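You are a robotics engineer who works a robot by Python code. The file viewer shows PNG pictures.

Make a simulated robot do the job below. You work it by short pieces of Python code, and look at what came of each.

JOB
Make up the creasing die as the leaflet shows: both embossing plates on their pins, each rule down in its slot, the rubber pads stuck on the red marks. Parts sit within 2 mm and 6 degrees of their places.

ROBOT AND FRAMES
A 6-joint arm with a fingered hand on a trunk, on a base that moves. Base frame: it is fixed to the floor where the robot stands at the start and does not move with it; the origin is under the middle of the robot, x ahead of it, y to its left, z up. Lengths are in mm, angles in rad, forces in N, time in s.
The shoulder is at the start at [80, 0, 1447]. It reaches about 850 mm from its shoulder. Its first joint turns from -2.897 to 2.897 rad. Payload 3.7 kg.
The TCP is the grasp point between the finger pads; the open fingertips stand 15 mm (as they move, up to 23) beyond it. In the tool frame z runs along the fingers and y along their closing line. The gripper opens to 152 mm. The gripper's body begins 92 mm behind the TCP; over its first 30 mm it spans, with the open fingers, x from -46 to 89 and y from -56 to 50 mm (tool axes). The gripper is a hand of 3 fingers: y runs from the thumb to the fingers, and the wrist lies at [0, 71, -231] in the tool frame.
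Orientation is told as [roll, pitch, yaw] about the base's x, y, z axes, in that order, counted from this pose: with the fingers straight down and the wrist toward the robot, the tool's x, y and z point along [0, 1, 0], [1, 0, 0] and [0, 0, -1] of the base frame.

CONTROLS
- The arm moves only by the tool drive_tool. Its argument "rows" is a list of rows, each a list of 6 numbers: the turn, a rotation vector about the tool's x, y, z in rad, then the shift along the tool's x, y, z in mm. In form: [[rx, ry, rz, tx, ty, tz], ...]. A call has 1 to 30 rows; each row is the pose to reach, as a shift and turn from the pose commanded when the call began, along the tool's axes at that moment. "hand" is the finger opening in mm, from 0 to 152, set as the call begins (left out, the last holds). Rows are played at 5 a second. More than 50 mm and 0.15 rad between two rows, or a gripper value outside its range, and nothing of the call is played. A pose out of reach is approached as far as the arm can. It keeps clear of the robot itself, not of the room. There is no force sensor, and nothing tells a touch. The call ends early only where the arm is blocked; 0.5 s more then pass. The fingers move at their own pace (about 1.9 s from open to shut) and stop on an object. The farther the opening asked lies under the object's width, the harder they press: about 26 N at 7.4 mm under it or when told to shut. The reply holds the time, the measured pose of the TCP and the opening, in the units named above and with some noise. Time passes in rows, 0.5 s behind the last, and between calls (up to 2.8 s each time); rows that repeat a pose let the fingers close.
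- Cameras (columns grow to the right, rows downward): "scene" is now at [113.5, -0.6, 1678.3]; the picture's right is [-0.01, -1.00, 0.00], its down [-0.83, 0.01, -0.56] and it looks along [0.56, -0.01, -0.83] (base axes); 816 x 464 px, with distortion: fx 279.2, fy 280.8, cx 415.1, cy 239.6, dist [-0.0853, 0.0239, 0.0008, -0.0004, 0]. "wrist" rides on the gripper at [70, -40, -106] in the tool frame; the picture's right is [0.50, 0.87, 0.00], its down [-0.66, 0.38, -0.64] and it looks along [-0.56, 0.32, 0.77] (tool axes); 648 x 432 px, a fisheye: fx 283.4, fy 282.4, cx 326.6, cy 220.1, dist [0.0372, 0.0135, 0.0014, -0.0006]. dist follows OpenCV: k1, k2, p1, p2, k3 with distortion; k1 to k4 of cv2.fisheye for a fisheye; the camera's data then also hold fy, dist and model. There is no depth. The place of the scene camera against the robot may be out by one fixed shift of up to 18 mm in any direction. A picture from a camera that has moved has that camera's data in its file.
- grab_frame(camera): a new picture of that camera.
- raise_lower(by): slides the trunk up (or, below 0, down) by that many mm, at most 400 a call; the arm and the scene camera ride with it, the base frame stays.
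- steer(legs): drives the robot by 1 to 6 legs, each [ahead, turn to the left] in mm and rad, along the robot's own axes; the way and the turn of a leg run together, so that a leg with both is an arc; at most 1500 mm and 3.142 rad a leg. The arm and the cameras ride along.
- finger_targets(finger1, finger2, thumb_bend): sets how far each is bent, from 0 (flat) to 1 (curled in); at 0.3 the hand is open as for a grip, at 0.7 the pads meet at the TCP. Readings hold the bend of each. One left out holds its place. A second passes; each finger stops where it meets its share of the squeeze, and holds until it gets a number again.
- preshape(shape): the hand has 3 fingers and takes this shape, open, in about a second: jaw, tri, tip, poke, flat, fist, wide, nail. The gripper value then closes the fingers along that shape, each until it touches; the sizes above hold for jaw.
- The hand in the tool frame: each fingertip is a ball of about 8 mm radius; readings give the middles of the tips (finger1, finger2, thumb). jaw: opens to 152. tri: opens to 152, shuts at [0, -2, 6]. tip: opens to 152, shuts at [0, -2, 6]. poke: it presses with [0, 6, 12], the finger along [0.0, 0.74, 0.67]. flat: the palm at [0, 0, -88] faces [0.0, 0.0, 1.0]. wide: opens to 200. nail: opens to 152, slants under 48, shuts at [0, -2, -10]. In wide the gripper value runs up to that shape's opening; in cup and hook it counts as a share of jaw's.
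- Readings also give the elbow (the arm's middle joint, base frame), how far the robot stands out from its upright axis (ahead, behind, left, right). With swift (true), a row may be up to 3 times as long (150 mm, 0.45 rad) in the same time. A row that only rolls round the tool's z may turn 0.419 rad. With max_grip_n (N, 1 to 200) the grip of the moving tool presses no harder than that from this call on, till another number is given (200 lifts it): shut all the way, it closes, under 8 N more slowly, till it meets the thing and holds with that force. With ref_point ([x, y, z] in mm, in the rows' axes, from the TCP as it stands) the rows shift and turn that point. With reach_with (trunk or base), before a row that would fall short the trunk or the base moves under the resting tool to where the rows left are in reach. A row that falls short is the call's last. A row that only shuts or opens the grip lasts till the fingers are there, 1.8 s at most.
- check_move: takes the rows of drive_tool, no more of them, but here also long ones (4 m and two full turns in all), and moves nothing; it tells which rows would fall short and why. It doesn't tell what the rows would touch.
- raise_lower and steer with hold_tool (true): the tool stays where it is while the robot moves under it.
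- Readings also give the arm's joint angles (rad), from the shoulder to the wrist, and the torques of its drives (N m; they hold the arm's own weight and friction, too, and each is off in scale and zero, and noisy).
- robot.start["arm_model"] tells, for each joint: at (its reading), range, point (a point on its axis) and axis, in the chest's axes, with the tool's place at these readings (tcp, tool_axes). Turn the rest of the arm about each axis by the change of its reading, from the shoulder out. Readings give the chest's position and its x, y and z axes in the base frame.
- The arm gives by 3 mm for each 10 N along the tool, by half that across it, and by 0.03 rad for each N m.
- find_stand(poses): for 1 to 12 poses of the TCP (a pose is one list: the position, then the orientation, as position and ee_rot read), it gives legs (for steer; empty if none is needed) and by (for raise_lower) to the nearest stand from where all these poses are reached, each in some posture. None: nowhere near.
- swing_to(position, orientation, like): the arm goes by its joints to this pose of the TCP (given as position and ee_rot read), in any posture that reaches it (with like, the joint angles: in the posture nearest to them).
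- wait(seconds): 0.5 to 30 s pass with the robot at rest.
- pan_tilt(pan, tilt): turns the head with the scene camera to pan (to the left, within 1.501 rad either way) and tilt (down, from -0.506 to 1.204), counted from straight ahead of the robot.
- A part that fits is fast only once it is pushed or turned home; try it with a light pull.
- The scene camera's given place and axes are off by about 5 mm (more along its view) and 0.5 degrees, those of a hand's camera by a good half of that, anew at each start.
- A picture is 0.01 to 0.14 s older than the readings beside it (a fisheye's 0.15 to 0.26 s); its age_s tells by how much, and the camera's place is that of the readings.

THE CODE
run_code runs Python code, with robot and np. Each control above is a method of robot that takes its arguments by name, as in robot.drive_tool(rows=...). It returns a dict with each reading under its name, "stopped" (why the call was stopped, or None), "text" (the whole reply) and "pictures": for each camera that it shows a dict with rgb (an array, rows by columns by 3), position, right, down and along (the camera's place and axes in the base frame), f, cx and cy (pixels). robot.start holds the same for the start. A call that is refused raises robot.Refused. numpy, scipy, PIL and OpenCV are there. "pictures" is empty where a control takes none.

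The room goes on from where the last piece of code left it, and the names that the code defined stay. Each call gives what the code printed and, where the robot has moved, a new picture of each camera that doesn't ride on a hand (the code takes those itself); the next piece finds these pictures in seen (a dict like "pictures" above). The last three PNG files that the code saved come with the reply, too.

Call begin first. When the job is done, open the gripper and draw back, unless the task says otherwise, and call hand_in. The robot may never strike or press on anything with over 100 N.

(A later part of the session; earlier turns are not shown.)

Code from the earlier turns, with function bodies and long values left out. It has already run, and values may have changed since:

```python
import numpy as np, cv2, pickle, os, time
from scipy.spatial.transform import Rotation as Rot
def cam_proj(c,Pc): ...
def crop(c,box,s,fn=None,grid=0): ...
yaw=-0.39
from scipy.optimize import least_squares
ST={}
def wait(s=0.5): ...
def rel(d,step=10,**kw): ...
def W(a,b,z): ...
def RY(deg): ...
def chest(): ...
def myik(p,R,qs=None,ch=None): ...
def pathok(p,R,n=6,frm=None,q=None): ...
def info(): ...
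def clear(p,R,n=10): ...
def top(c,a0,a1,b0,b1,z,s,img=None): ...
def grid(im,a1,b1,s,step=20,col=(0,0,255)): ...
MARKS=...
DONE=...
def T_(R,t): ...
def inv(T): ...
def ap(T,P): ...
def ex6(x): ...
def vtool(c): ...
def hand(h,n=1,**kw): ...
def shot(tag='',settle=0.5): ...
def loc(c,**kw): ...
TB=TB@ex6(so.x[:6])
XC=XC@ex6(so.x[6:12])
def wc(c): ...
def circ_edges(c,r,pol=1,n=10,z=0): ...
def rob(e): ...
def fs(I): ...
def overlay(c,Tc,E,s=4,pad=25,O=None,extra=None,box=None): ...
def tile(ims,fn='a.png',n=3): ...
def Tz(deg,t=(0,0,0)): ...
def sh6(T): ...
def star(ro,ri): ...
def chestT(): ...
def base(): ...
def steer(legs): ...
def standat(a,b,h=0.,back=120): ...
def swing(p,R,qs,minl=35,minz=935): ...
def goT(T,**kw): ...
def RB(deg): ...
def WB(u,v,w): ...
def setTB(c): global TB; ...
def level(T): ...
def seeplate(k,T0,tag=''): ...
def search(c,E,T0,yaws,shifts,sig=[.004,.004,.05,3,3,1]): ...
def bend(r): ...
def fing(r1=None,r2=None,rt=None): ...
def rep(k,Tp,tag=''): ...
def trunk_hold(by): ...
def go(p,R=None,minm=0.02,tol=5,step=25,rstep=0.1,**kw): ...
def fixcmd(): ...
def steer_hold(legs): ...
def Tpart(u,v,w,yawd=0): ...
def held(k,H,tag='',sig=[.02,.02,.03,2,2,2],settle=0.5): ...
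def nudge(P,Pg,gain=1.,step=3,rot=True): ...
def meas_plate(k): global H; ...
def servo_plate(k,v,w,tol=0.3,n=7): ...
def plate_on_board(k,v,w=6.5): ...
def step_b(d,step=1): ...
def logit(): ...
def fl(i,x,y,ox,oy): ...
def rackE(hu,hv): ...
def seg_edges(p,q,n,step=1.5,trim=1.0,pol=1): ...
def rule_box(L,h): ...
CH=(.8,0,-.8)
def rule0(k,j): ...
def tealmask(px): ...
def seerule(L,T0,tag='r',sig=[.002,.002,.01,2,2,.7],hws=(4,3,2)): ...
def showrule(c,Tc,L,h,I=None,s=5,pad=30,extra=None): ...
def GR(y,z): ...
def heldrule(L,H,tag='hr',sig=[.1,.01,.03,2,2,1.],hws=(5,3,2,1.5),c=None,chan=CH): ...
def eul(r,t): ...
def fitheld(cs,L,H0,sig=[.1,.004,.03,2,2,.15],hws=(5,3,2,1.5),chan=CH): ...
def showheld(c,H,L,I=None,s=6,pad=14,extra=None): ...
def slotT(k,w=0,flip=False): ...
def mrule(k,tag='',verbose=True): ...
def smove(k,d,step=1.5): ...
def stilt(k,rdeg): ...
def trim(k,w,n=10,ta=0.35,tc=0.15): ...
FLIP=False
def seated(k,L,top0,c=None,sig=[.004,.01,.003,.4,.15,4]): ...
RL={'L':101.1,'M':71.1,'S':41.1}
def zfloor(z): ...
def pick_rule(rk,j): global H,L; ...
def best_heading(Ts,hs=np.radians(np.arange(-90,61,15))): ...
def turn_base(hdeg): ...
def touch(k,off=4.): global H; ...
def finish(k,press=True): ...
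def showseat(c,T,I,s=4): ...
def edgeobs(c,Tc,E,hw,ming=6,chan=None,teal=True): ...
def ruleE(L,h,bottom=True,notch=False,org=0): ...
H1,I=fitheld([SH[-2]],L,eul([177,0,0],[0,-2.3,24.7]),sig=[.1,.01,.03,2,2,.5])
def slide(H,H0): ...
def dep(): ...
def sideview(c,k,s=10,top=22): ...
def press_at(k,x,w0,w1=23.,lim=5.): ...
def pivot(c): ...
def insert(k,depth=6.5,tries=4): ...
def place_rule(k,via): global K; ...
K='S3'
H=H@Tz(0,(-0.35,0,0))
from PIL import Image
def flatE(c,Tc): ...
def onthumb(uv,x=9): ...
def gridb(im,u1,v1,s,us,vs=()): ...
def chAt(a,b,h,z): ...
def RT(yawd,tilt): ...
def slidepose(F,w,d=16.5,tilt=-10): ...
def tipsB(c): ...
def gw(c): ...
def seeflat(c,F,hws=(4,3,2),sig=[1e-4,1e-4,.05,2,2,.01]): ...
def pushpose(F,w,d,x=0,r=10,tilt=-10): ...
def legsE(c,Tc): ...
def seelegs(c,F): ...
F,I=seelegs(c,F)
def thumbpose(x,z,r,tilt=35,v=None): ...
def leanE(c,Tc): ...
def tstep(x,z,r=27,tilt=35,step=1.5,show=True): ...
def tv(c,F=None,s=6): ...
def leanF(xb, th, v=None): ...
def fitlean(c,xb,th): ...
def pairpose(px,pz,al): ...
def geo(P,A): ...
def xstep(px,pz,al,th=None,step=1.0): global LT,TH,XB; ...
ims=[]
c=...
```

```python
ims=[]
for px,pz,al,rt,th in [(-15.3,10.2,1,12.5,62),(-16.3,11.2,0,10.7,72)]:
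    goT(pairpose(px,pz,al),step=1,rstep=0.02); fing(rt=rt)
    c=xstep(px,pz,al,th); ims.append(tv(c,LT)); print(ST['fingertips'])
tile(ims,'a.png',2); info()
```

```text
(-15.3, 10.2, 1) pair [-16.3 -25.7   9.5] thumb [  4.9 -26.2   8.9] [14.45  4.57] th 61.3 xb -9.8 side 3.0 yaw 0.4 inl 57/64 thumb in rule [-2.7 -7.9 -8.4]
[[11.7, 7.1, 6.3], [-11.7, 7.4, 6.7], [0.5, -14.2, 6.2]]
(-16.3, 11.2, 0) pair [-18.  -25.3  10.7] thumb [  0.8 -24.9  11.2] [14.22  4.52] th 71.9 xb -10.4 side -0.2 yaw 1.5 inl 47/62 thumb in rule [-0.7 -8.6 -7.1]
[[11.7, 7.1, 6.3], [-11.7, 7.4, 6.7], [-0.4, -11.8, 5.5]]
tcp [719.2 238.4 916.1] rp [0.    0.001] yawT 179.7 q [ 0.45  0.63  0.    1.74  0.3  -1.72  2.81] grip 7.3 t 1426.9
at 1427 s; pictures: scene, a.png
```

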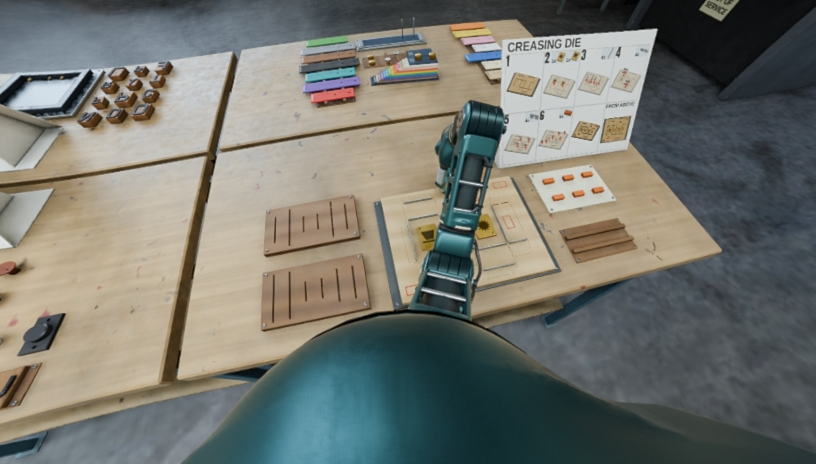

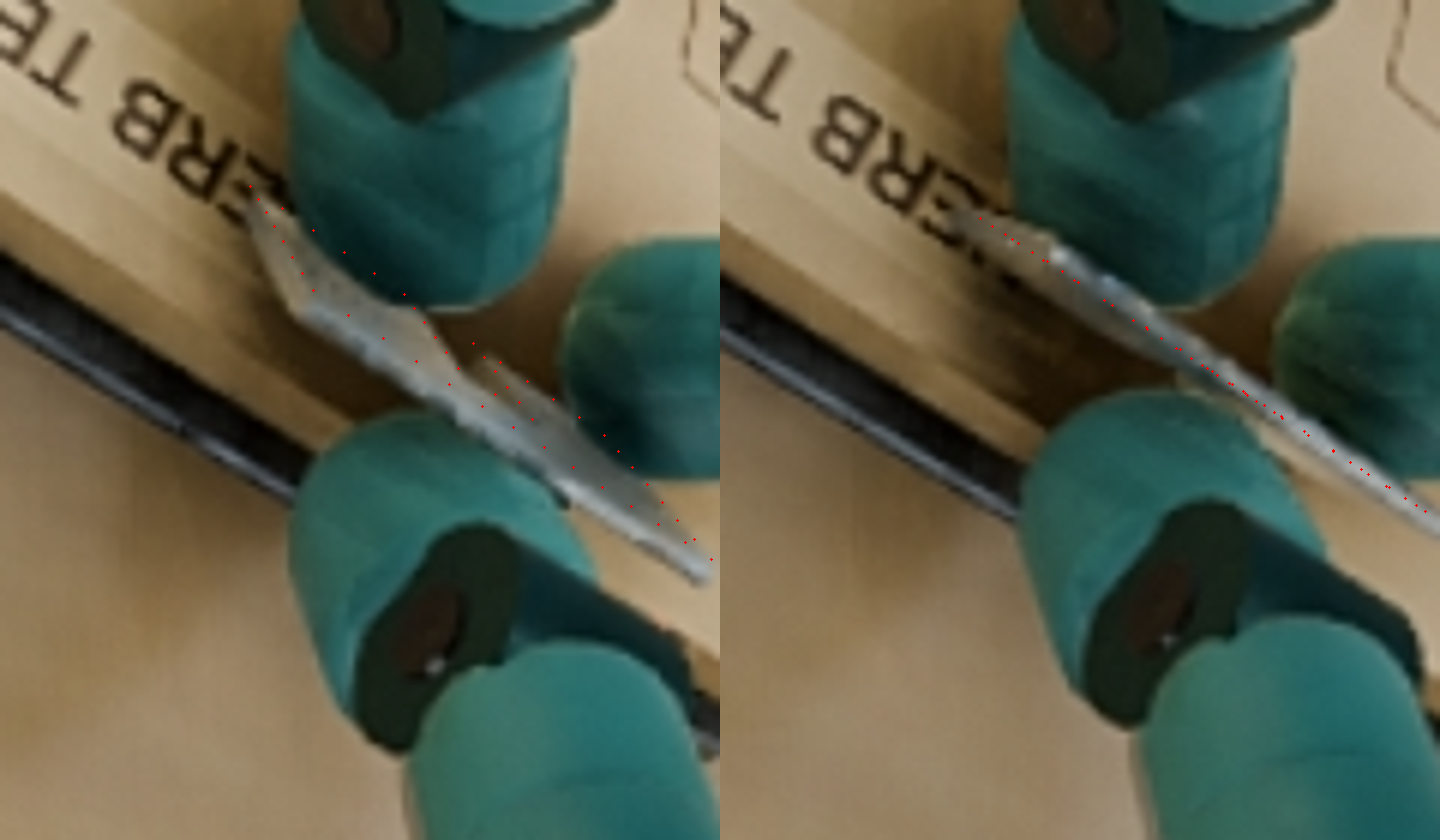

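```python
ims=[]
def tv2(c,s=7): return crop(c,(275,110,385,240),s).transpose(Image.ROTATE_90)
for pz in (13.2,15.2,17.2):
    c=xstep(-16.3,pz,0,82); ims.append(tv2(c)); print(ST['fingertips'])
tile(ims,'a.png',2)
```

```text
(-16.3, 13.2, 0) pair [-17.4 -25.6  12.9] thumb [  1.4 -25.2  13.4] [14.49  4.6 ] th 71.1 xb -12.2 side -3.4 yaw -0.4 inl 43/51 thumb in rule [ 2.5 -5.6 -8.4]
[[11.7, 7.1, 6.3], [-11.7, 7.4, 6.7], [-0.4, -11.8, 5.5]]
(-16.3, 15.2, 0) pair [-17.3 -25.8  14.8] thumb [  1.5 -25.4  15.3] [14.33  4.54] th 74.8 xb -13.0 side -0.7 yaw -0.8 inl 29/34 thumb in rule [-0.2 -4.2 -9.9]
[[11.7, 7.1, 6.3], [-11.7, 7.4, 6.7], [-0.4, -11.8, 5.5]]
(-16.3, 17.2, 0) pair [-16.7 -26.1  16.8] thumb [  2.1 -25.8  17.3] [14.09  4.56] th 76.1 xb -12.2 side 3.1 yaw 0.8 inl 37/47 thumb in rule [-3.2 -2.5 -9.7]
[[11.7, 7.1, 6.3], [-11.7, 7.4, 6.7], [-0.4, -11.8, 5.5]]
at 1431 s; pictures: scene, a.png
```

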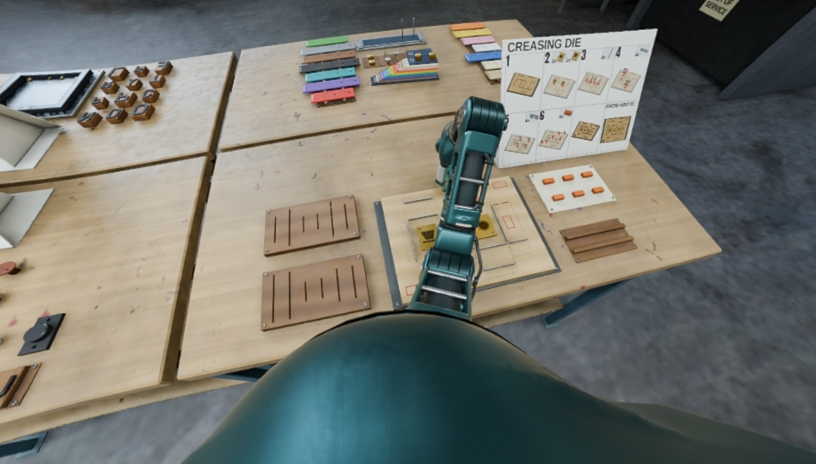

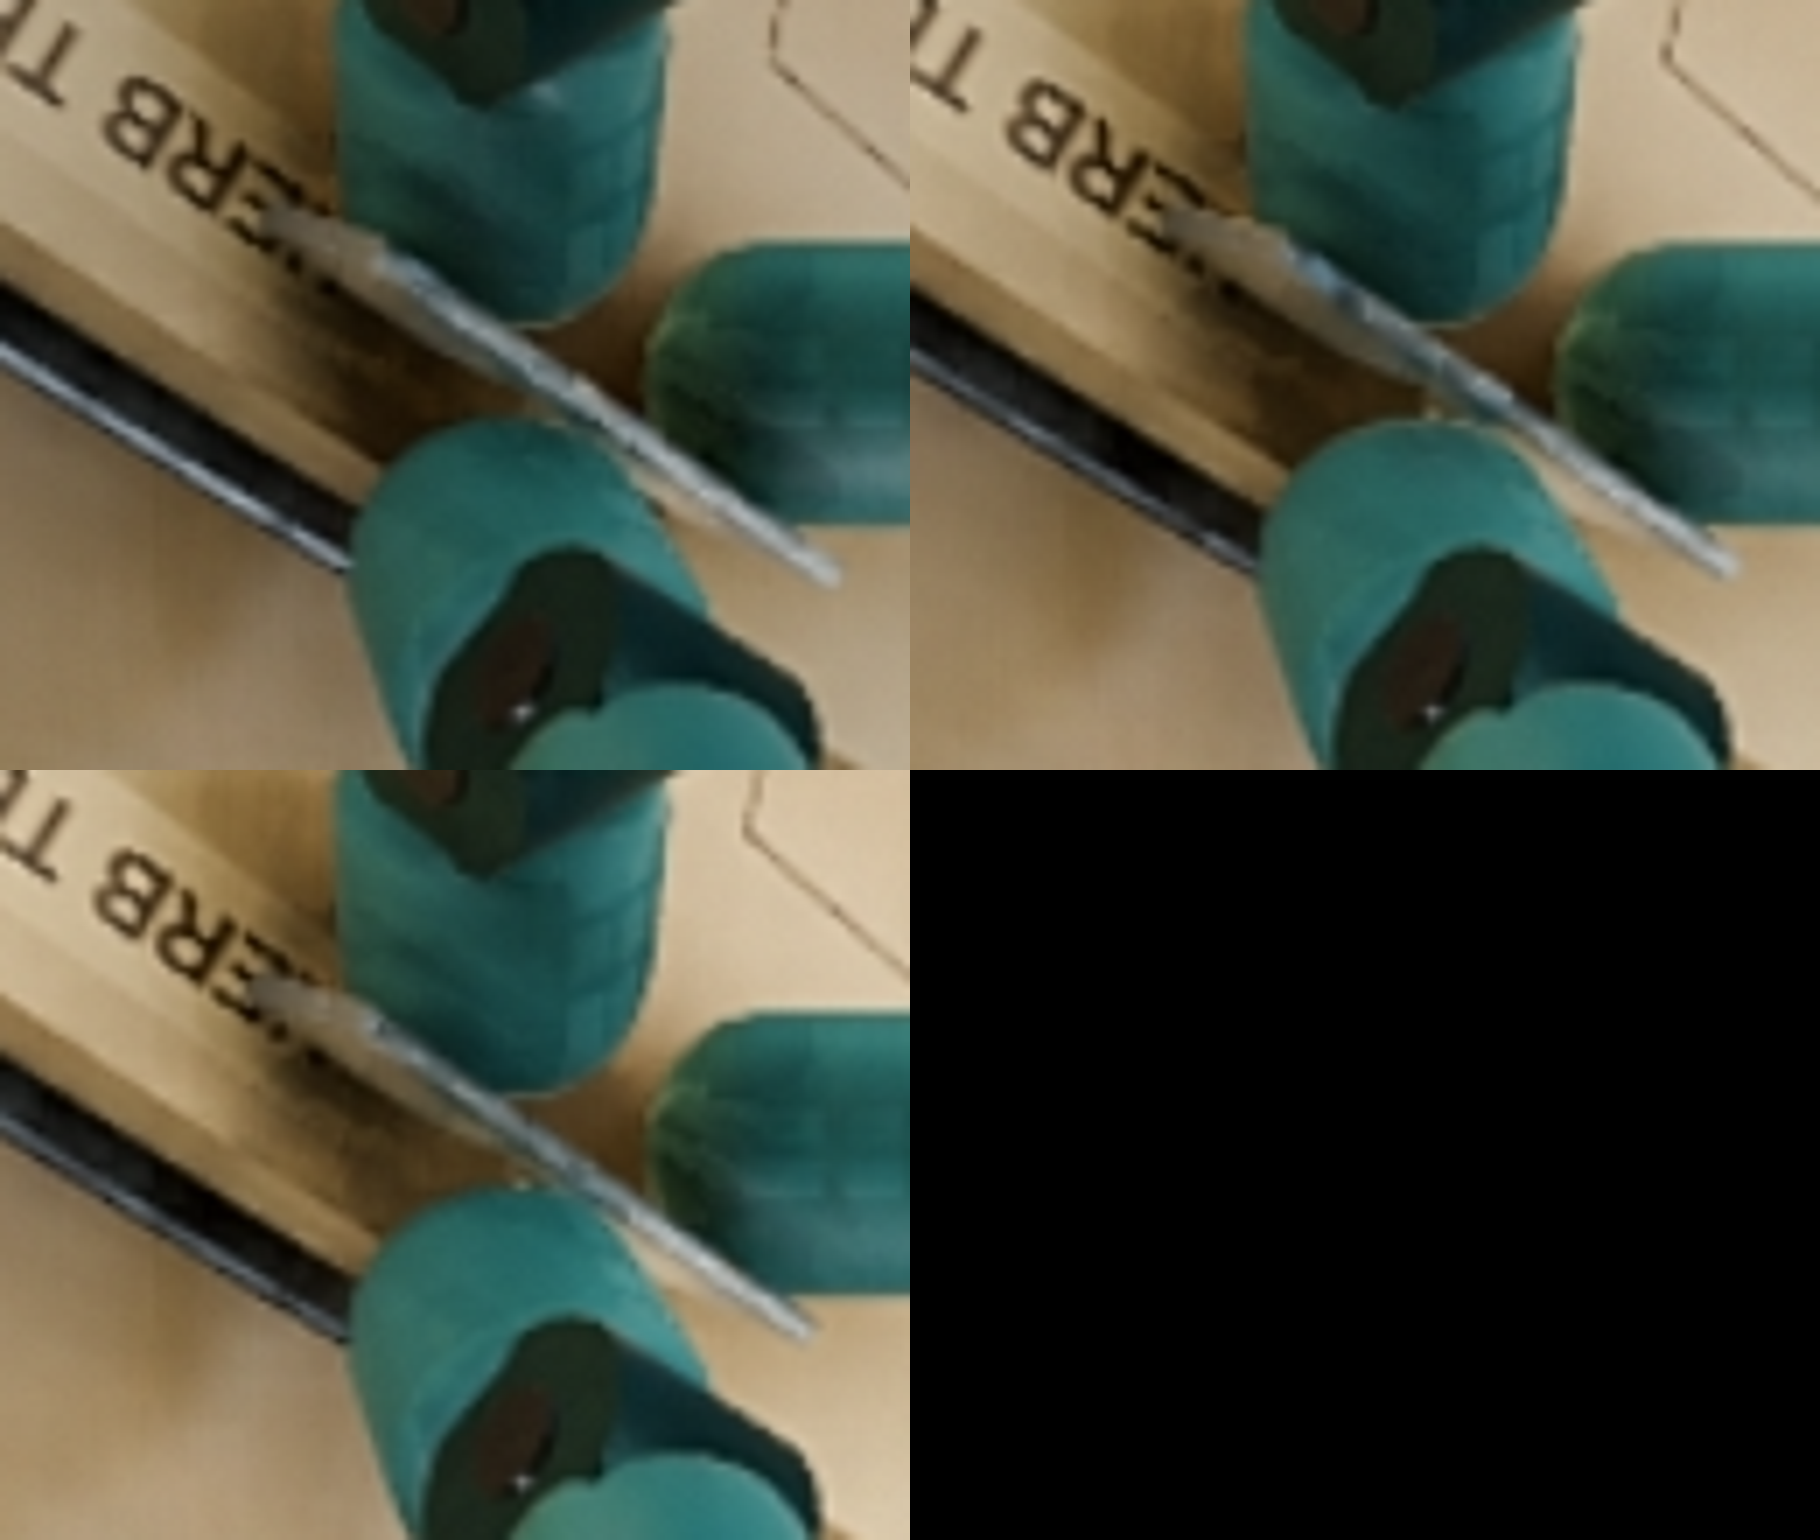

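```python
hand(0,max_grip_n=16); wait(0.5); c=shot('grip'); loc(c); print(ST['fingertips'],ST['grip_width'],sh6(vtool(c)))
L=RL['S']; zb=vtool(c)[2,3]
H0=eul([178,0,0],[0,-2.3,zb])
H,I=fitheld([c],L,H0,sig=[.1,.01,.03,3,2,.3]); print(sh6(H),I['n'],I['rms'],I['out'])
ims=[showheld(c,H,L,I,6,20)]
rel([0,0,4],step=1.5); rel(TB[:3,:3]@np.array([-15,0,3]),step=4)
c=shot('grip'); loc(c); H1,I=fitheld([c],L,H,sig=[.1,.01,.03,2,2,.3]); print(sh6(H1),I['n'],I['rms'],I['out'],ST['fingertips'])
ims.append(showheld(c,H1,L,I,6,20)); tile(ims,'a.png',2)
print(K,FLIP,dep(), sh6(slotT('S2',0,FLIP)), sh6(vtool(c)@H1))
```

```text
[[5.6, 2.7, 5.3], [-6.3, 3.3, 5.9], [-0.8, -8.8, 6.6]] 0.0 pos [125.27 -26.15  22.59] rot [179.99   0.02 -90.11]
Traceback (most recent call last):
  File "code131", line 4, in <module>
    H,I=fitheld([c],L,H0,sig=[.1,.01,.03,3,2,.3]); print(sh6(H),I['n'],I['rms'],I['out'])
        ~~~~~~~^^^^^^^^^^^^^^^^^^^^^^^^^^^^^^^^^^
  File "code73", line 18, in fitheld
    return fitpart([(c,XC) for c in cs],ruleE(L,RH,org=RH),H0,sig,hws=hws,chan=chan,bias=False)
  File "code73", line 4, in f
    cp=inv(Tc)[:3,3]-[0,0,org]; s=1. if cp[1]>0 else -1.; th=np.arctan2(abs(cp[1]),cp[2]); r=RT/2
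                                                                                             ~~^~
TypeError: unsupported operand type(s) for /: 'function' and 'int'
at 1433 s; pictures: scene
```

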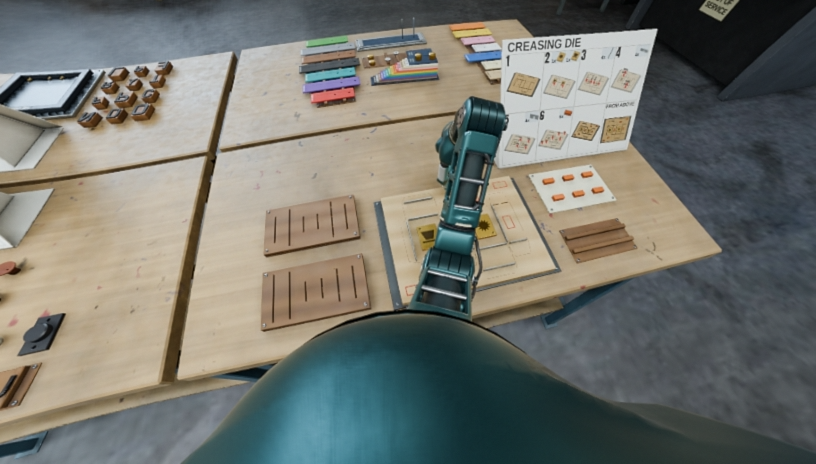

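```python
RT=2.0
def RTl(yawd,tilt): return RB(yawd)@Rot.from_rotvec([np.radians(-tilt),0,0]).as_matrix()
H,I=fitheld([c],L,H0,sig=[.1,.01,.03,3,2,.3]); print(sh6(H),I['n'],I['rms'],I['out'])
ims=[showheld(c,H,L,I,6,20)]
rel([0,0,4],step=1.5); rel(TB[:3,:3]@np.array([-15,0,3]),step=4)
c=shot('grip'); loc(c); H1,I=fitheld([c],L,H,sig=[.1,.01,.03,2,2,.3]); print(sh6(H1),I['n'],I['rms'],I['out'],ST['fingertips'])
ims.append(showheld(c,H1,L,I,6,20)); tile(ims,'a.png',2)
print(K,FLIP,dep(), sh6(slotT('S2',0,FLIP)), sh6(vtool(c)@H1))
T=TB@slotT('S2',5,FLIP)@inv(H1); print(pathok(T[:3,3],T[:3,:3]))
```

```text
pos [ 2.02 -1.89 22.55] rot [177.92   0.12  -0.84] 31 0.27 0.1
pos [ 2.05 -1.52 22.56] rot [179.95   0.25  -2.31] 19 0.45 0.05 [[5.6, 2.7, 5.3], [-5.7, 3.4, 4.7], [-0.8, -8.8, 6.6]]
S2 False 4.5 pos [  55. -130.    0.] rot [  0.   0. -90.] pos [110.86 -27.2    7.76] rot [ -0.07  -0.26 -87.81]
(np.True_, np.float64(0.2), np.float64(1.75), array([ 0.735,  0.651,  0.   ,  1.75 ,  0.456, -1.811,  2.668]))
at 1436 s; pictures: scene, a.png
```

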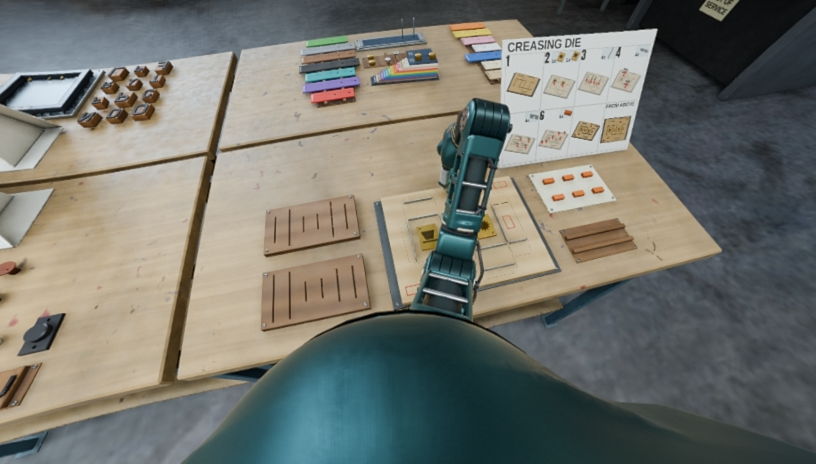

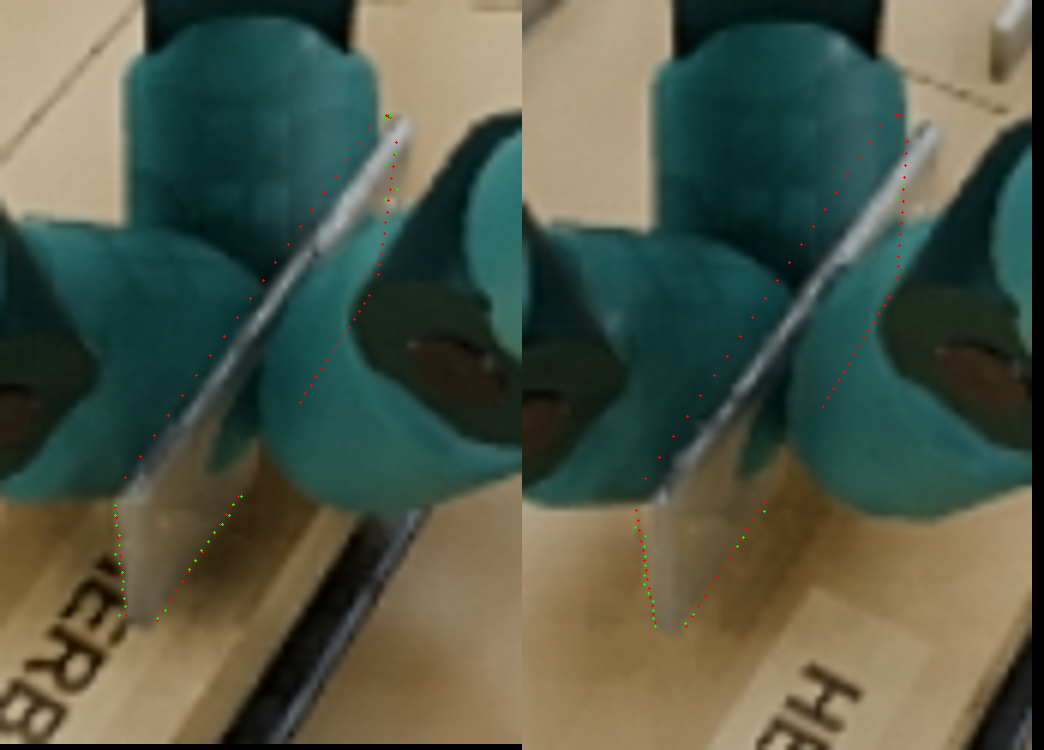

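```python
_fitheld0=fitheld if '_fitheld0' not in globals() else _fitheld0
def fitmulti(sets,T0,sig,hws):
    """sets: [(c, camera in frame, E function or array, edgeobs kwargs)]"""
    x=np.zeros(6); sig=np.array(sig,float)
    for hw in hws:
        O=[edgeobs(c,inv(Tc)@T0@ex6(x),E(c,inv(Tc)@T0@ex6(x)) if callable(E) else E,hw,**kw) for c,Tc,E,kw in sets]
        def res(x): return np.concatenate([((cam_proj(s[0],ap(inv(s[1])@T0@ex6(x),o['E'][:,:3]))-o['uv'])*o['n']).sum(1) for s,o in zip(sets,O) if len(o['E'])])
        so=least_squares(lambda x:np.r_[rob(res(x)/max(0.3,hw/5)),x/sig],x,x_scale=[.01]*3+[1]*3); x=so.x
    e=res(x); Oa=dict(uv=np.vstack([o['uv'] for o in O]),E=np.vstack([o['E'] for o in O]))
    return T0@ex6(x),dict(n=len(e),rms=round(float(1.48*np.median(np.abs(e))),2),out=round(float(np.mean(np.abs(e)>1)),2),sd=np.round(np.sqrt(np.diag(np.linalg.inv(so.jac.T@so.jac)))*[57.3,57.3,57.3,1,1,1],2),O=[Oa],e=e,ns=[len(o['E']) for o in O])
RH=23.2
def fitheld(cs,L,H0,sig=[0.1,0.004,0.03,2,2,0.15],hws=(5,3,2,1.5),chan=CH):
    f=ruleE(L,RH,org=RH)
    def topE(c,Tc):
        E=f(c,Tc); E=E[(E[:,2]>RH-1.4)&(np.abs(E[:,3])>0.9)].copy(); E[:,9]=-1; return E
    def restE(c,Tc):
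        E=f(c,Tc); return E[~((E[:,2]>RH-1.4)&(np.abs(E[:,3])>0.9))]
    sets=[]
    for c in cs: sets+=[(c,XC,restE,dict(chan=chan)),(c,XC,topE,dict(chan=(1,0,0),teal=False,ming=10))]
    return fitmulti(sets,H0,sig,hws)
H=eul([178,0,0],[2,-2,22.55])
go(WB(95,-60,38),step=5); go(WB(68,-125,38),step=5)
c=shot('grip'); loc(c); setTB(c); H1,I=fitheld([c],L,H,sig=[.1,.01,.03,2,2,.3]); print(sh6(H1),I['ns'],I['rms'],I['out'],I['sd'],ST['fingertips'])
showheld(c,H1,L,I,10,15).save('a.png')
```

```text
pos [ 2.02 -2.4  22.38] rot [176.53   0.15   0.61] [23, 19] 0.19 0.1 [0.22 0.49 0.2  0.2  0.09 0.28] [[5.6, 2.7, 5.3], [-5.7, 3.4, 4.7], [-0.8, -8.8, 6.6]]
at 1442 s; pictures: scene, a.png
```

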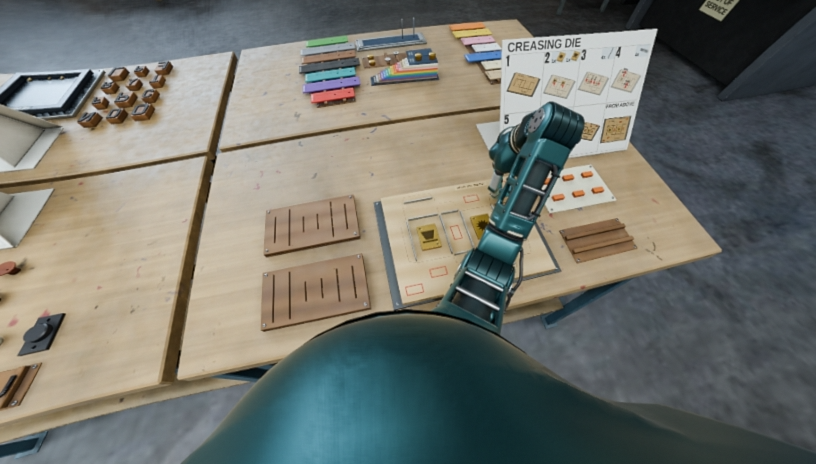

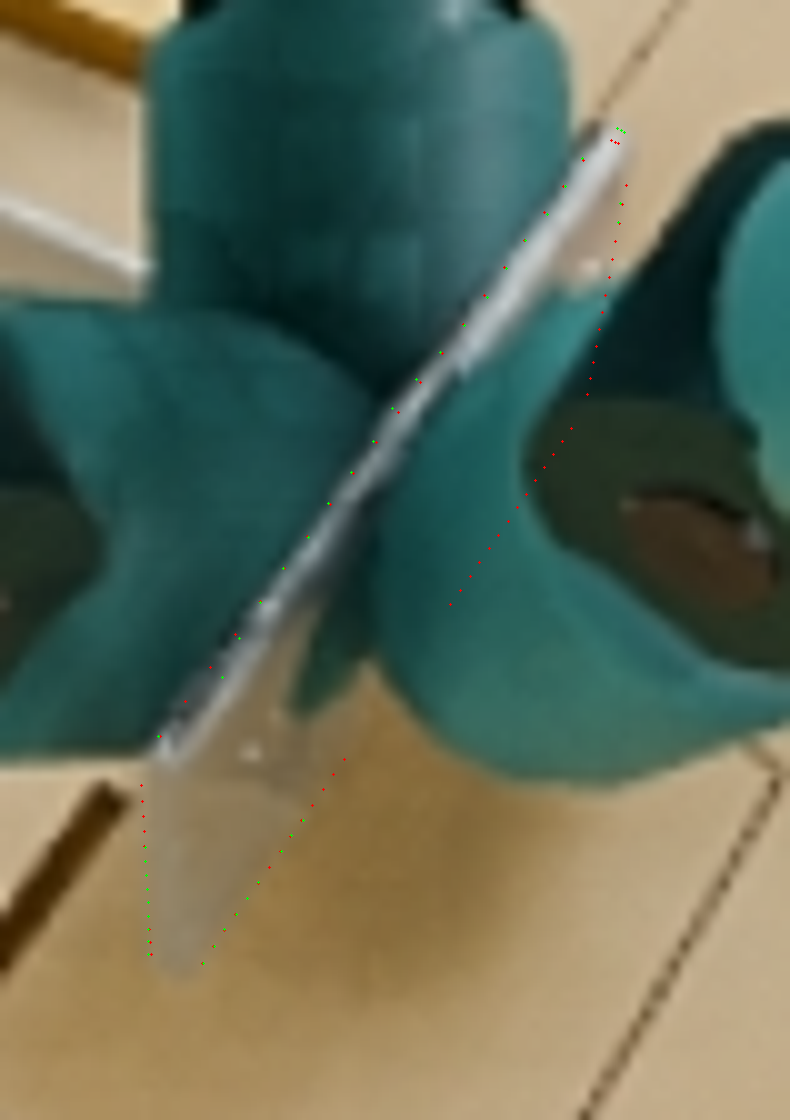

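```python
H=H1; K='S2'
c,I=touch('S2'); ims=[showheld(c,H,L,I,5,20)]
H=H@Tz(0,(-0.35,0,0))
c,ok=insert('S2',dep()); ims.append(showheld(c,H,L,None,5,20)); print(ok)
tile(ims,'a.png',2)
```

```text
in hand pos [ 2.2  -2.41 22.17] rot [176.6   -0.01   0.66] 50 0.2 0.06
577 pre along 0.16 across 3.05 w 4.07 (cmd 3.50) lean 0.04 pitch -0.22 yaw -0.21 (129, 0.09) [13.96  4.49]
contact at w -1.11, over 1.96
in hand pos [ 2.16 -2.6  21.57] rot [176.63  -0.09   0.78] 51 0.18 0.02 [0.17 0.17 0.16 0.12 0.06 0.12]
586  along -0.31 across 3.83 w 2.88 (cmd 1.78) lean 0.21 pitch 0.09 yaw 0.12 (125, 0.08) [14.03  4.49]
587 trim along -0.73 across 0.76 w 1.67 (cmd 0.90) lean 0.17 pitch 0.07 yaw 0.13 (120, 0.09) [14.33  4.59]
588 trim along -0.32 across -0.50 w 2.10 (cmd 0.81) lean -1.55 pitch -0.01 yaw -0.17 (118, 0.09) [13.88  4.63]
589 trim along -0.02 across 0.29 w 0.96 (cmd -0.01) lean -0.51 pitch -0.25 yaw -0.20 (122, 0.08) [14.53  4.39]
590 trim along 0.01 across 0.03 w 0.88 (cmd -0.04) lean -1.05 pitch -0.14 yaw -0.19 (121, 0.07) [13.79  4.69]
591 down along 0.11 across 0.04 w -0.32 (cmd -1.54) lean -1.02 pitch -0.13 yaw -0.20 (117, 0.08) [14.26  4.53]
592 down along 0.09 across -0.42 w -2.02 (cmd -3.04) lean -1.01 pitch -0.13 yaw -0.21 (116, 0.09) [14.3   4.43]
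593 down along 0.15 across -0.23 w -3.29 (cmd -5.24) lean -1.03 pitch -0.14 yaw -0.20 (113, 0.1) [14.07  4.57]
594 down along 0.05 across -0.55 w -4.86 (cmd -6.75) lean -0.97 pitch -0.13 yaw -0.21 (111, 0.09) [13.32  4.29]
True
at 1462 s; pictures: scene, a.png
```

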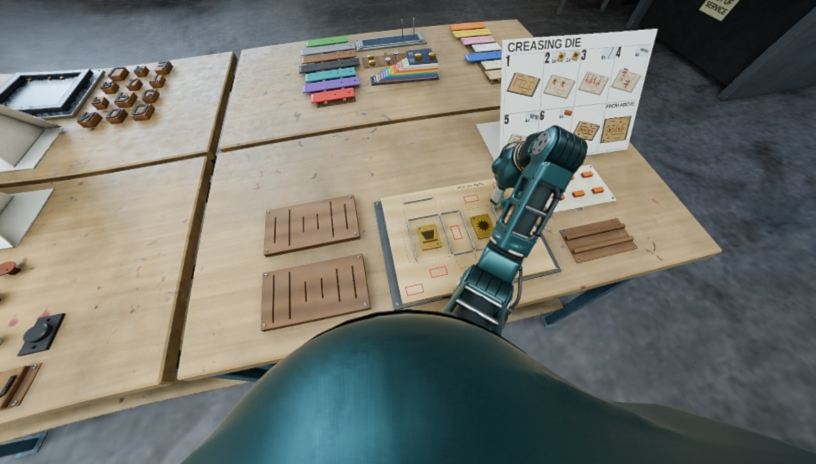

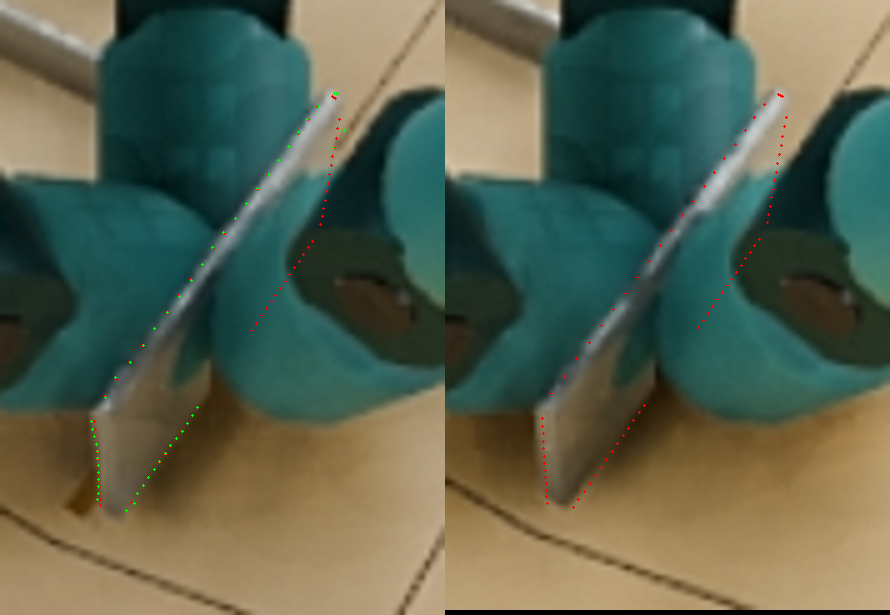

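```python
c,T,I=finish('S2'); print(sh6(T),fs(I)); ims=[showseat(c,T,I,5),sideview(c,'S2')]; tile(ims,'a.png',2); info(); print(DONE)
```

```text
595 S2 top pos [ 0.04 -0.01  8.8 ] rot [-0.01 -0.38 -0.12] 14 0.38 0.0
pressed: tcp w 23.96 [11.86  3.04]
597 S2 top pos [-0.08  0.08  9.34] rot [-0.03  0.27  0.02] 27 0.16 0.0
pos [  55.08 -129.92    9.34] rot [ -0.03   0.27 -89.98] {'n': 27, 'rms': 0.16, 'out': 0.0, 'b': -0.0, 'sd': array([0.23, 0.46, 0.13, 0.21, 0.12, 0.39])}
tcp [649.8 133.6 943.2] rp [0.    0.001] yawT -179.5 q [ 0.74  0.7   0.    1.73  0.49 -1.85  2.64] grip 40.2 t 1470.7
{'M4', 'L4', 'M3', 'S1', 'M2', 'L2', 'M1', 'L1', 'L3', 'S3', 'S2', 'S4'}
at 1471 s; pictures: scene, a.png
```

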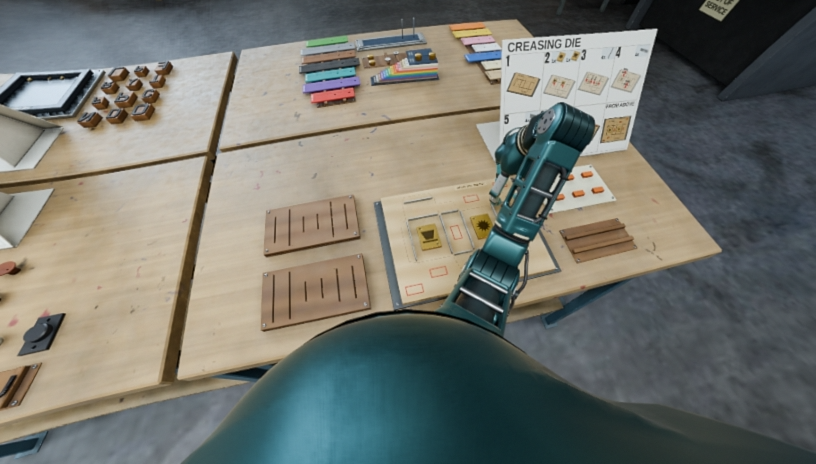

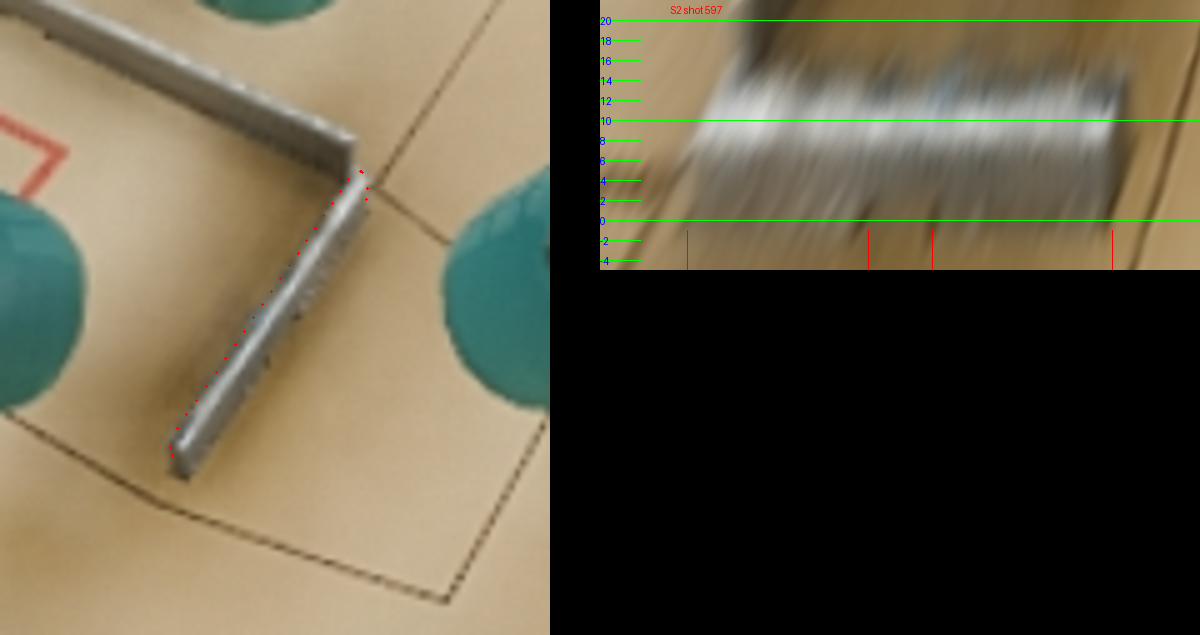

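```python
go(WB(40,-100,90),RB(-150),step=15)
trunk_hold(150); fixcmd(); info(); print(chest()[0],base())
PADS={'N1':(630,-25),'N2':(630,-87),'N3':(630,-148),'F1':(690,-25),'F2':(690,-87),'F3':(690,-148)}
def marg(p,R,b,h=-90,z=1390,a=179):
    ch=chAt(a,b,h,z); d=ch[1].T@(p-ch[0]); q=np.array([-np.arctan2(d[1],d[0]-80),0.5,0,1.4,0.5,-1.5,2.0])
    q,e,m=myik(p,R,q,ch); return (m if e<0.5 and abs(q[0])<2.0 else -1),q
bs=list(range(620,40,-50)); print('    ',bs)
for k,(a,b) in PADS.items():
    print(k,[ (lambda r:(round(float(r[0]),2),round(float(r[1][3]),1)))(marg(W(a,b,897),RY(180),bb)) for bb in bs])
for k,(u,v,o) in MARKS.items():
    print(k,[ (lambda r:(round(float(r[0]),2),round(float(r[1][3]),1)))(marg(WB(u,v,16),RB(180 if o else -90),bb)) for bb in bs])
```

```text
Traceback (most recent call last):
  File "code136", line 1, in <module>
    go(WB(40,-100,90),RB(-150),step=15)
    ~~^^^^^^^^^^^^^^^^^^^^^^^^^^^^^^^^^
Exception: path (np.False_, np.float64(0.0), np.float64(1.7), array([ 0.755,  0.757,  0.   ,  1.704,  0.809, -2.007,  2.395]))
at 1471 s; pictures: none, as the robot has not moved
```

```python
trunk_hold(150); fixcmd()
go(WB(40,-100,90),RB(-150),step=15)
info(); print(chest()[0],base())
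PADS={'N1':(630,-25),'N2':(630,-87),'N3':(630,-148),'F1':(690,-25),'F2':(690,-87),'F3':(690,-148)}
def marg(p,R,b,h=-90,z=1390,a=179):
    ch=chAt(a,b,h,z); d=ch[1].T@(p-ch[0]); q=np.array([-np.arctan2(d[1],d[0]-80),0.5,0,1.4,0.5,-1.5,2.0])
    q,e,m=myik(p,R,q,ch); return (m if e<0.5 and abs(q[0])<2.0 else -1),q
bs=list(range(620,40,-60)); print('    ',bs)
for k,(a,b) in PADS.items():
    print(k,[ (lambda r:(round(float(r[0]),2),round(float(r[1][3]),1)))(marg(W(a,b,897),RY(180),bb)) for bb in bs])
for k,(u,v,o) in MARKS.items():
    print(k,[ (lambda r:(round(float(r[0]),2),round(float(r[1][3]),1)))(marg(WB(u,v,16),RB(180 if o else -90),bb)) for bb in bs])
```

```text
after trunk [-1.6 -0.2 -1.4] 1387.6 [ 0.74  0.48  0.    1.5   0.47 -1.45  2.44]
tcp [634.2 163.7 988.7] rp [0.001 0.001] yawT -150.1 q [ 0.75  0.52  0.    1.61  0.7  -1.83  2.12] grip 40.2 t 1476.1
[ 335.2  341.9 1387.6] (180.0, 443.7, -0.030478384590685526)
     [620, 560, 500, 440, 380, 320, 260, 200, 140, 80]
N1 [(-1.0, 0.2), (-1.0, 0.2), (-1.0, 0.2), (0.47, 0.5), (0.66, 1.0), (0.51, 1.2), (0.37, 1.4), (0.23, 1.5), (0.08, 1.6), (-1.0, 1.7)]
N2 [(-1.0, 0.2), (-1.0, 0.2), (-1.0, 0.2), (-1.0, 0.2), (0.44, 0.5), (0.66, 1.0), (0.51, 1.2), (0.37, 1.4), (0.23, 1.5), (0.09, 1.6)]
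N3 [(-1.0, 0.2), (-1.0, 0.2), (-1.0, 0.2), (-1.0, 0.2), (-1.0, 0.2), (0.42, 0.5), (0.67, 1.0), (0.52, 1.2), (0.38, 1.4), (0.24, 1.5)]
F1 [(-1.0, 0.2), (-1.0, 0.2), (-1.0, 0.2), (-1.0, 0.2), (0.2, 0.2), (0.52, 0.9), (0.36, 1.1), (0.21, 1.2), (0.07, 1.3), (-1.0, 1.4)]
F2 [(-1.0, 0.2), (-1.0, 0.2), (-1.0, 0.2), (-1.0, 0.2), (-1.0, 0.2), (-1.0, 0.2), (0.52, 0.9), (0.36, 1.1), (0.22, 1.2), (0.07, 1.3)]
F3 [(-1.0, 0.2), (-1.0, 0.2), (-1.0, 0.2), (-1.0, 0.2), (-1.0, 0.2), (-1.0, 0.2), (-1.0, 0.2), (0.53, 0.9), (0.36, 1.1), (0.22, 1.2)]
P1 [(0.36, 2.1), (0.19, 2.2), (-1.0, 2.2), (-1.0, 2.2), (-1.0, 2.2), (-1.0, 2.1), (-1.0, 2.1), (-1.0, 1.9), (-1.0, 1.7), (-1.0, 1.4)]
P2 [(0.46, 1.9), (0.32, 2.0), (0.16, 2.1), (-1.0, 2.1), (-1.0, 2.1), (-1.0, 2.1), (-1.0, 2.1), (-1.0, 2.0), (-1.0, 1.8), (-1.0, 1.6)]
P3 [(0.06, 0.7), (-1.0, 1.0), (-1.0, 1.2), (-1.0, 1.4), (0.02, 1.5), (0.1, 1.5), (0.18, 1.6), (0.28, 1.5), (0.38, 1.5), (-1.0, 1.3)]
P4 [(-1.0, 0.2), (-1.0, 0.2), (0.1, 0.6), (-1.0, 0.9), (-1.0, 1.1), (-1.0, 1.3), (0.01, 1.5), (0.08, 1.5), (0.17, 1.6), (0.26, 1.5)]
P5 [(0.49, 0.5), (0.52, 1.0), (0.37, 1.2), (0.23, 1.3), (0.1, 1.4), (-1.0, 1.5), (-1.0, 1.5), (-1.0, 1.4), (-1.0, 1.3), (-1.0, 1.2)]
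P6 [(-1.0, 0.2), (-1.0, 0.2), (0.44, 0.5), (0.45, 0.9), (0.3, 1.1), (0.16, 1.2), (0.02, 1.3), (-1.0, 1.3), (-1.0, 1.3), (-1.0, 1.2)]
at 1476 s; pictures: scene
```

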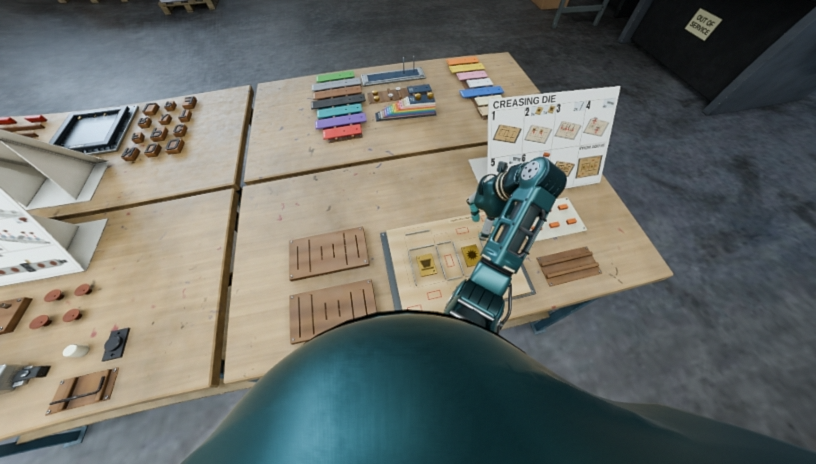

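```python
go(WB(20,-120,100),RB(-160),step=15)
turn_base(-90); print(base()); info()
def drive_to(b,a=179.):
    """heading about -90: drive along the table, the arm rides along"""
    a0,b0,h0=base(); d=b0-b
    if abs(d)<10: return
    want=-np.pi/2+np.clip(np.arctan2((a-a0)*np.sign(d),max(abs(d),150)),-0.05,0.05)
    legs=[[0,want-h0]] if abs(want-h0)>0.025 else []
    steer(legs+[[d,0]]); print('base',np.round(base(),3))
drive_to(370)
p=W(640,-40,975); print(clear(p,RY(-170)))
go(p,RY(-170),step=20); hand(60)
cA=shot('pads'); info()
crop(cA,(0,0,648,432),2.5,'a.png')
```

```text
after steer [1.  1.4 1.3] [180.1   443.7    -1.569] [-0.99  0.53  0.    1.63  0.55 -1.68  2.41]
(180.1, 443.7, -1.5688794419963927)
tcp [ 614.6  145.4 1000. ] rp [0. 0.] yawT -159.9 q [-0.99  0.54  0.    1.63  0.55 -1.68  2.41] grip 40.2 t 1491.5
base [178.5   369.5    -1.567]
(43, 961)
tcp [640. -40. 975.] rp [0. 0.] yawT -170.0 q [-0.85  0.75  0.    1.12  0.53 -1.41  2.29] grip 59.8 t 1496.5
at 1497 s; pictures: scene, a.png
```

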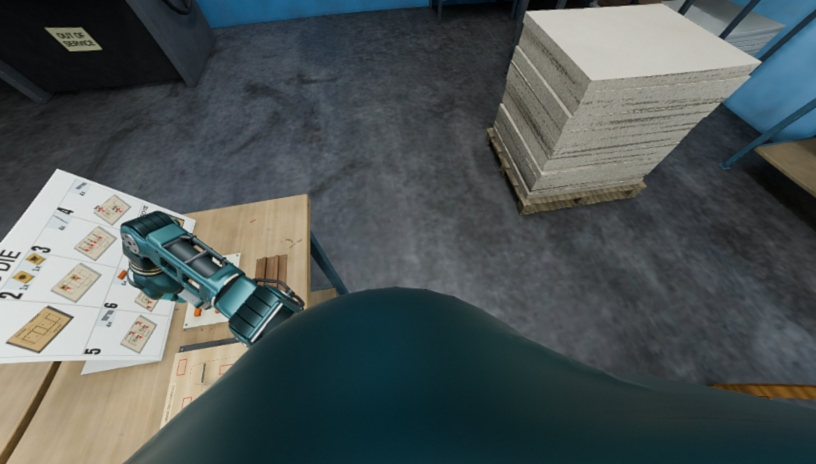

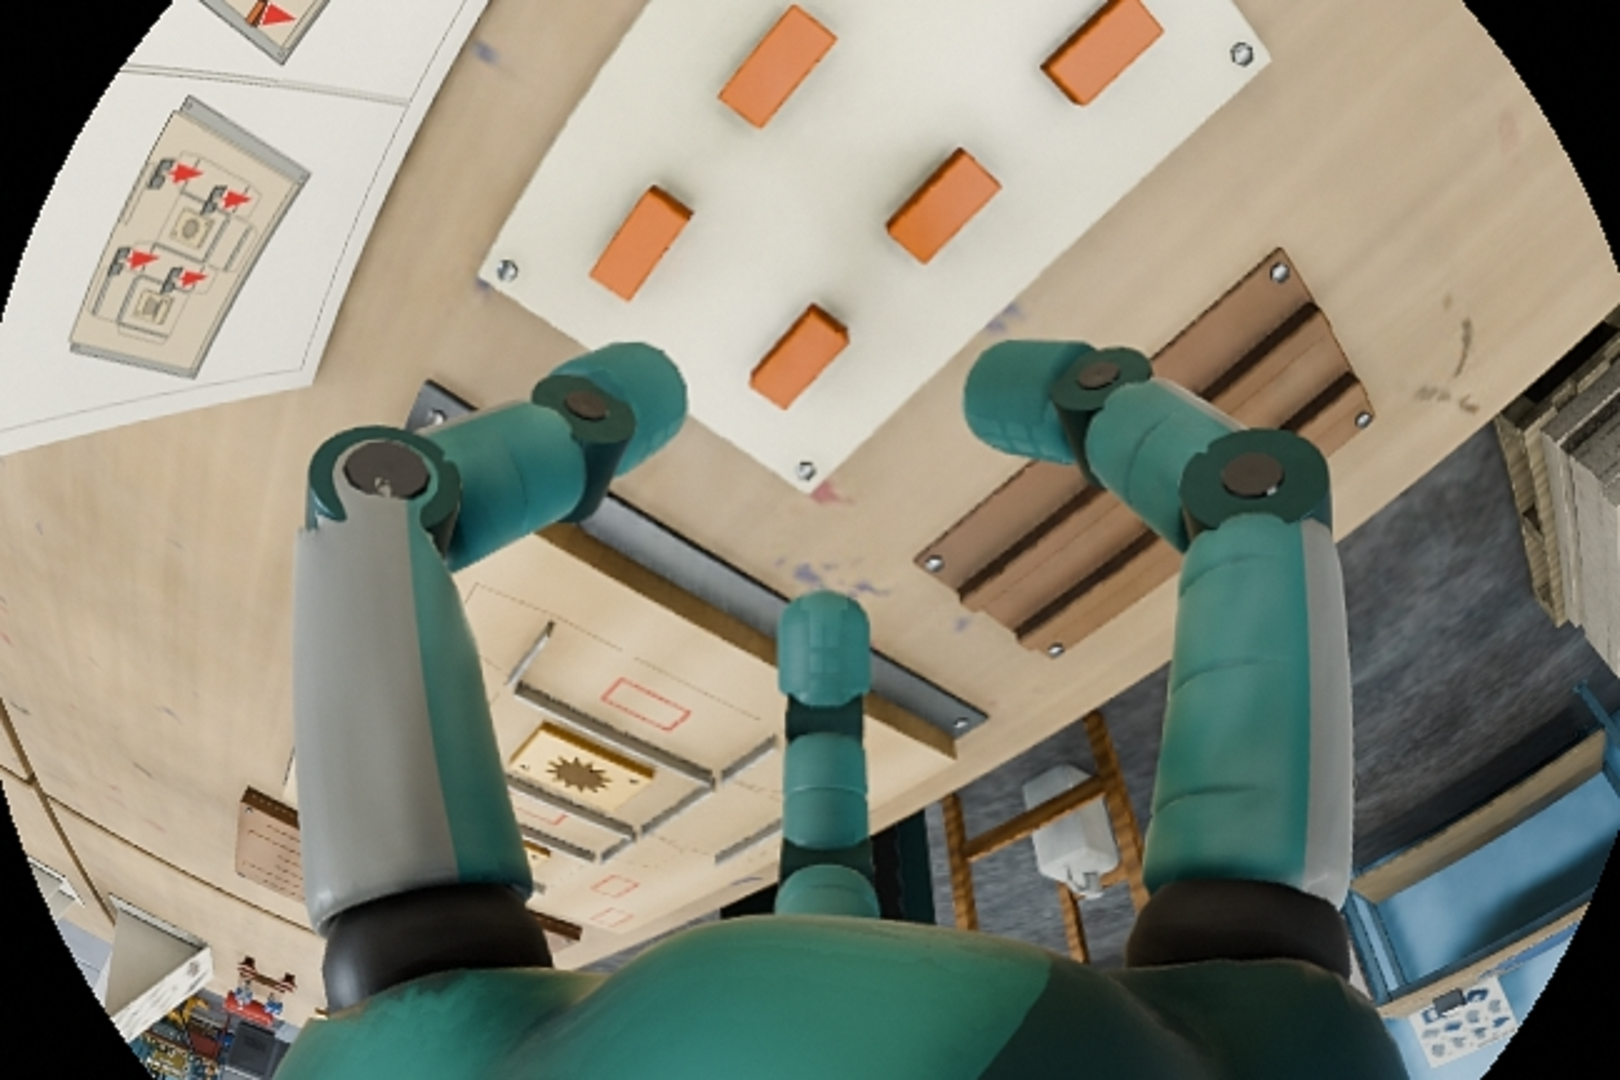

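```python
vs=[cA]
for (a,b,z,y) in [(610,-20,935,-175),(630,10,935,-140),(665,10,940,-178),(600,-60,940,-150)]:
    p=W(a,b,z); cl=clear(p,RY(y)); print(cl)
    if cl[0]<30: continue
    go(p,RY(y),step=15); vs.append(shot('pads'))
def box_sil(hx,hy,h,step=1.5,trim=1.5,zmin=0):
    Fn=[np.array(n,float) for n in [(1,0,0),(-1,0,0),(0,1,0),(0,-1,0),(0,0,1),(0,0,-1)]]; hs=np.array([hx,hy,h/2]); c0=np.array([0,0,h/2])
    def f(c,Tc):
        cp=inv(Tc)[:3,3]; vis=[(cp-c0-n*hs)@n>0 for n in Fn]; E=[]
        for i in range(6):
            for j in range(i+1,6):
                if abs(Fn[i]@Fn[j])<0.5 and vis[i]!=vis[j]:
                    m=c0+(Fn[i]+Fn[j])*hs; d=np.abs(np.cross(Fn[i],Fn[j]))*hs
                    e=seg_edges(m-d,m+d,Fn[i]+Fn[j],step,trim,1); E.append(e)
        return np.vstack(E)
    return f
OC=(-.7,.15,.55)   # rises from orange to white or wood
def TW(a,b,z,deg=0): return T_(Rot.from_rotvec([0,0,yaw+np.radians(deg)]).as_matrix(),W(a,b,z))
tile([grid(top(wc(c),580,740,-190,20,891,3.6),740,20,3.6) for c in vs[:4]],'a.png',2)
```

```text
(43, 921)
(33, 921)
(5, 921)
(33, 921)
at 1503 s; pictures: scene, a.png
```

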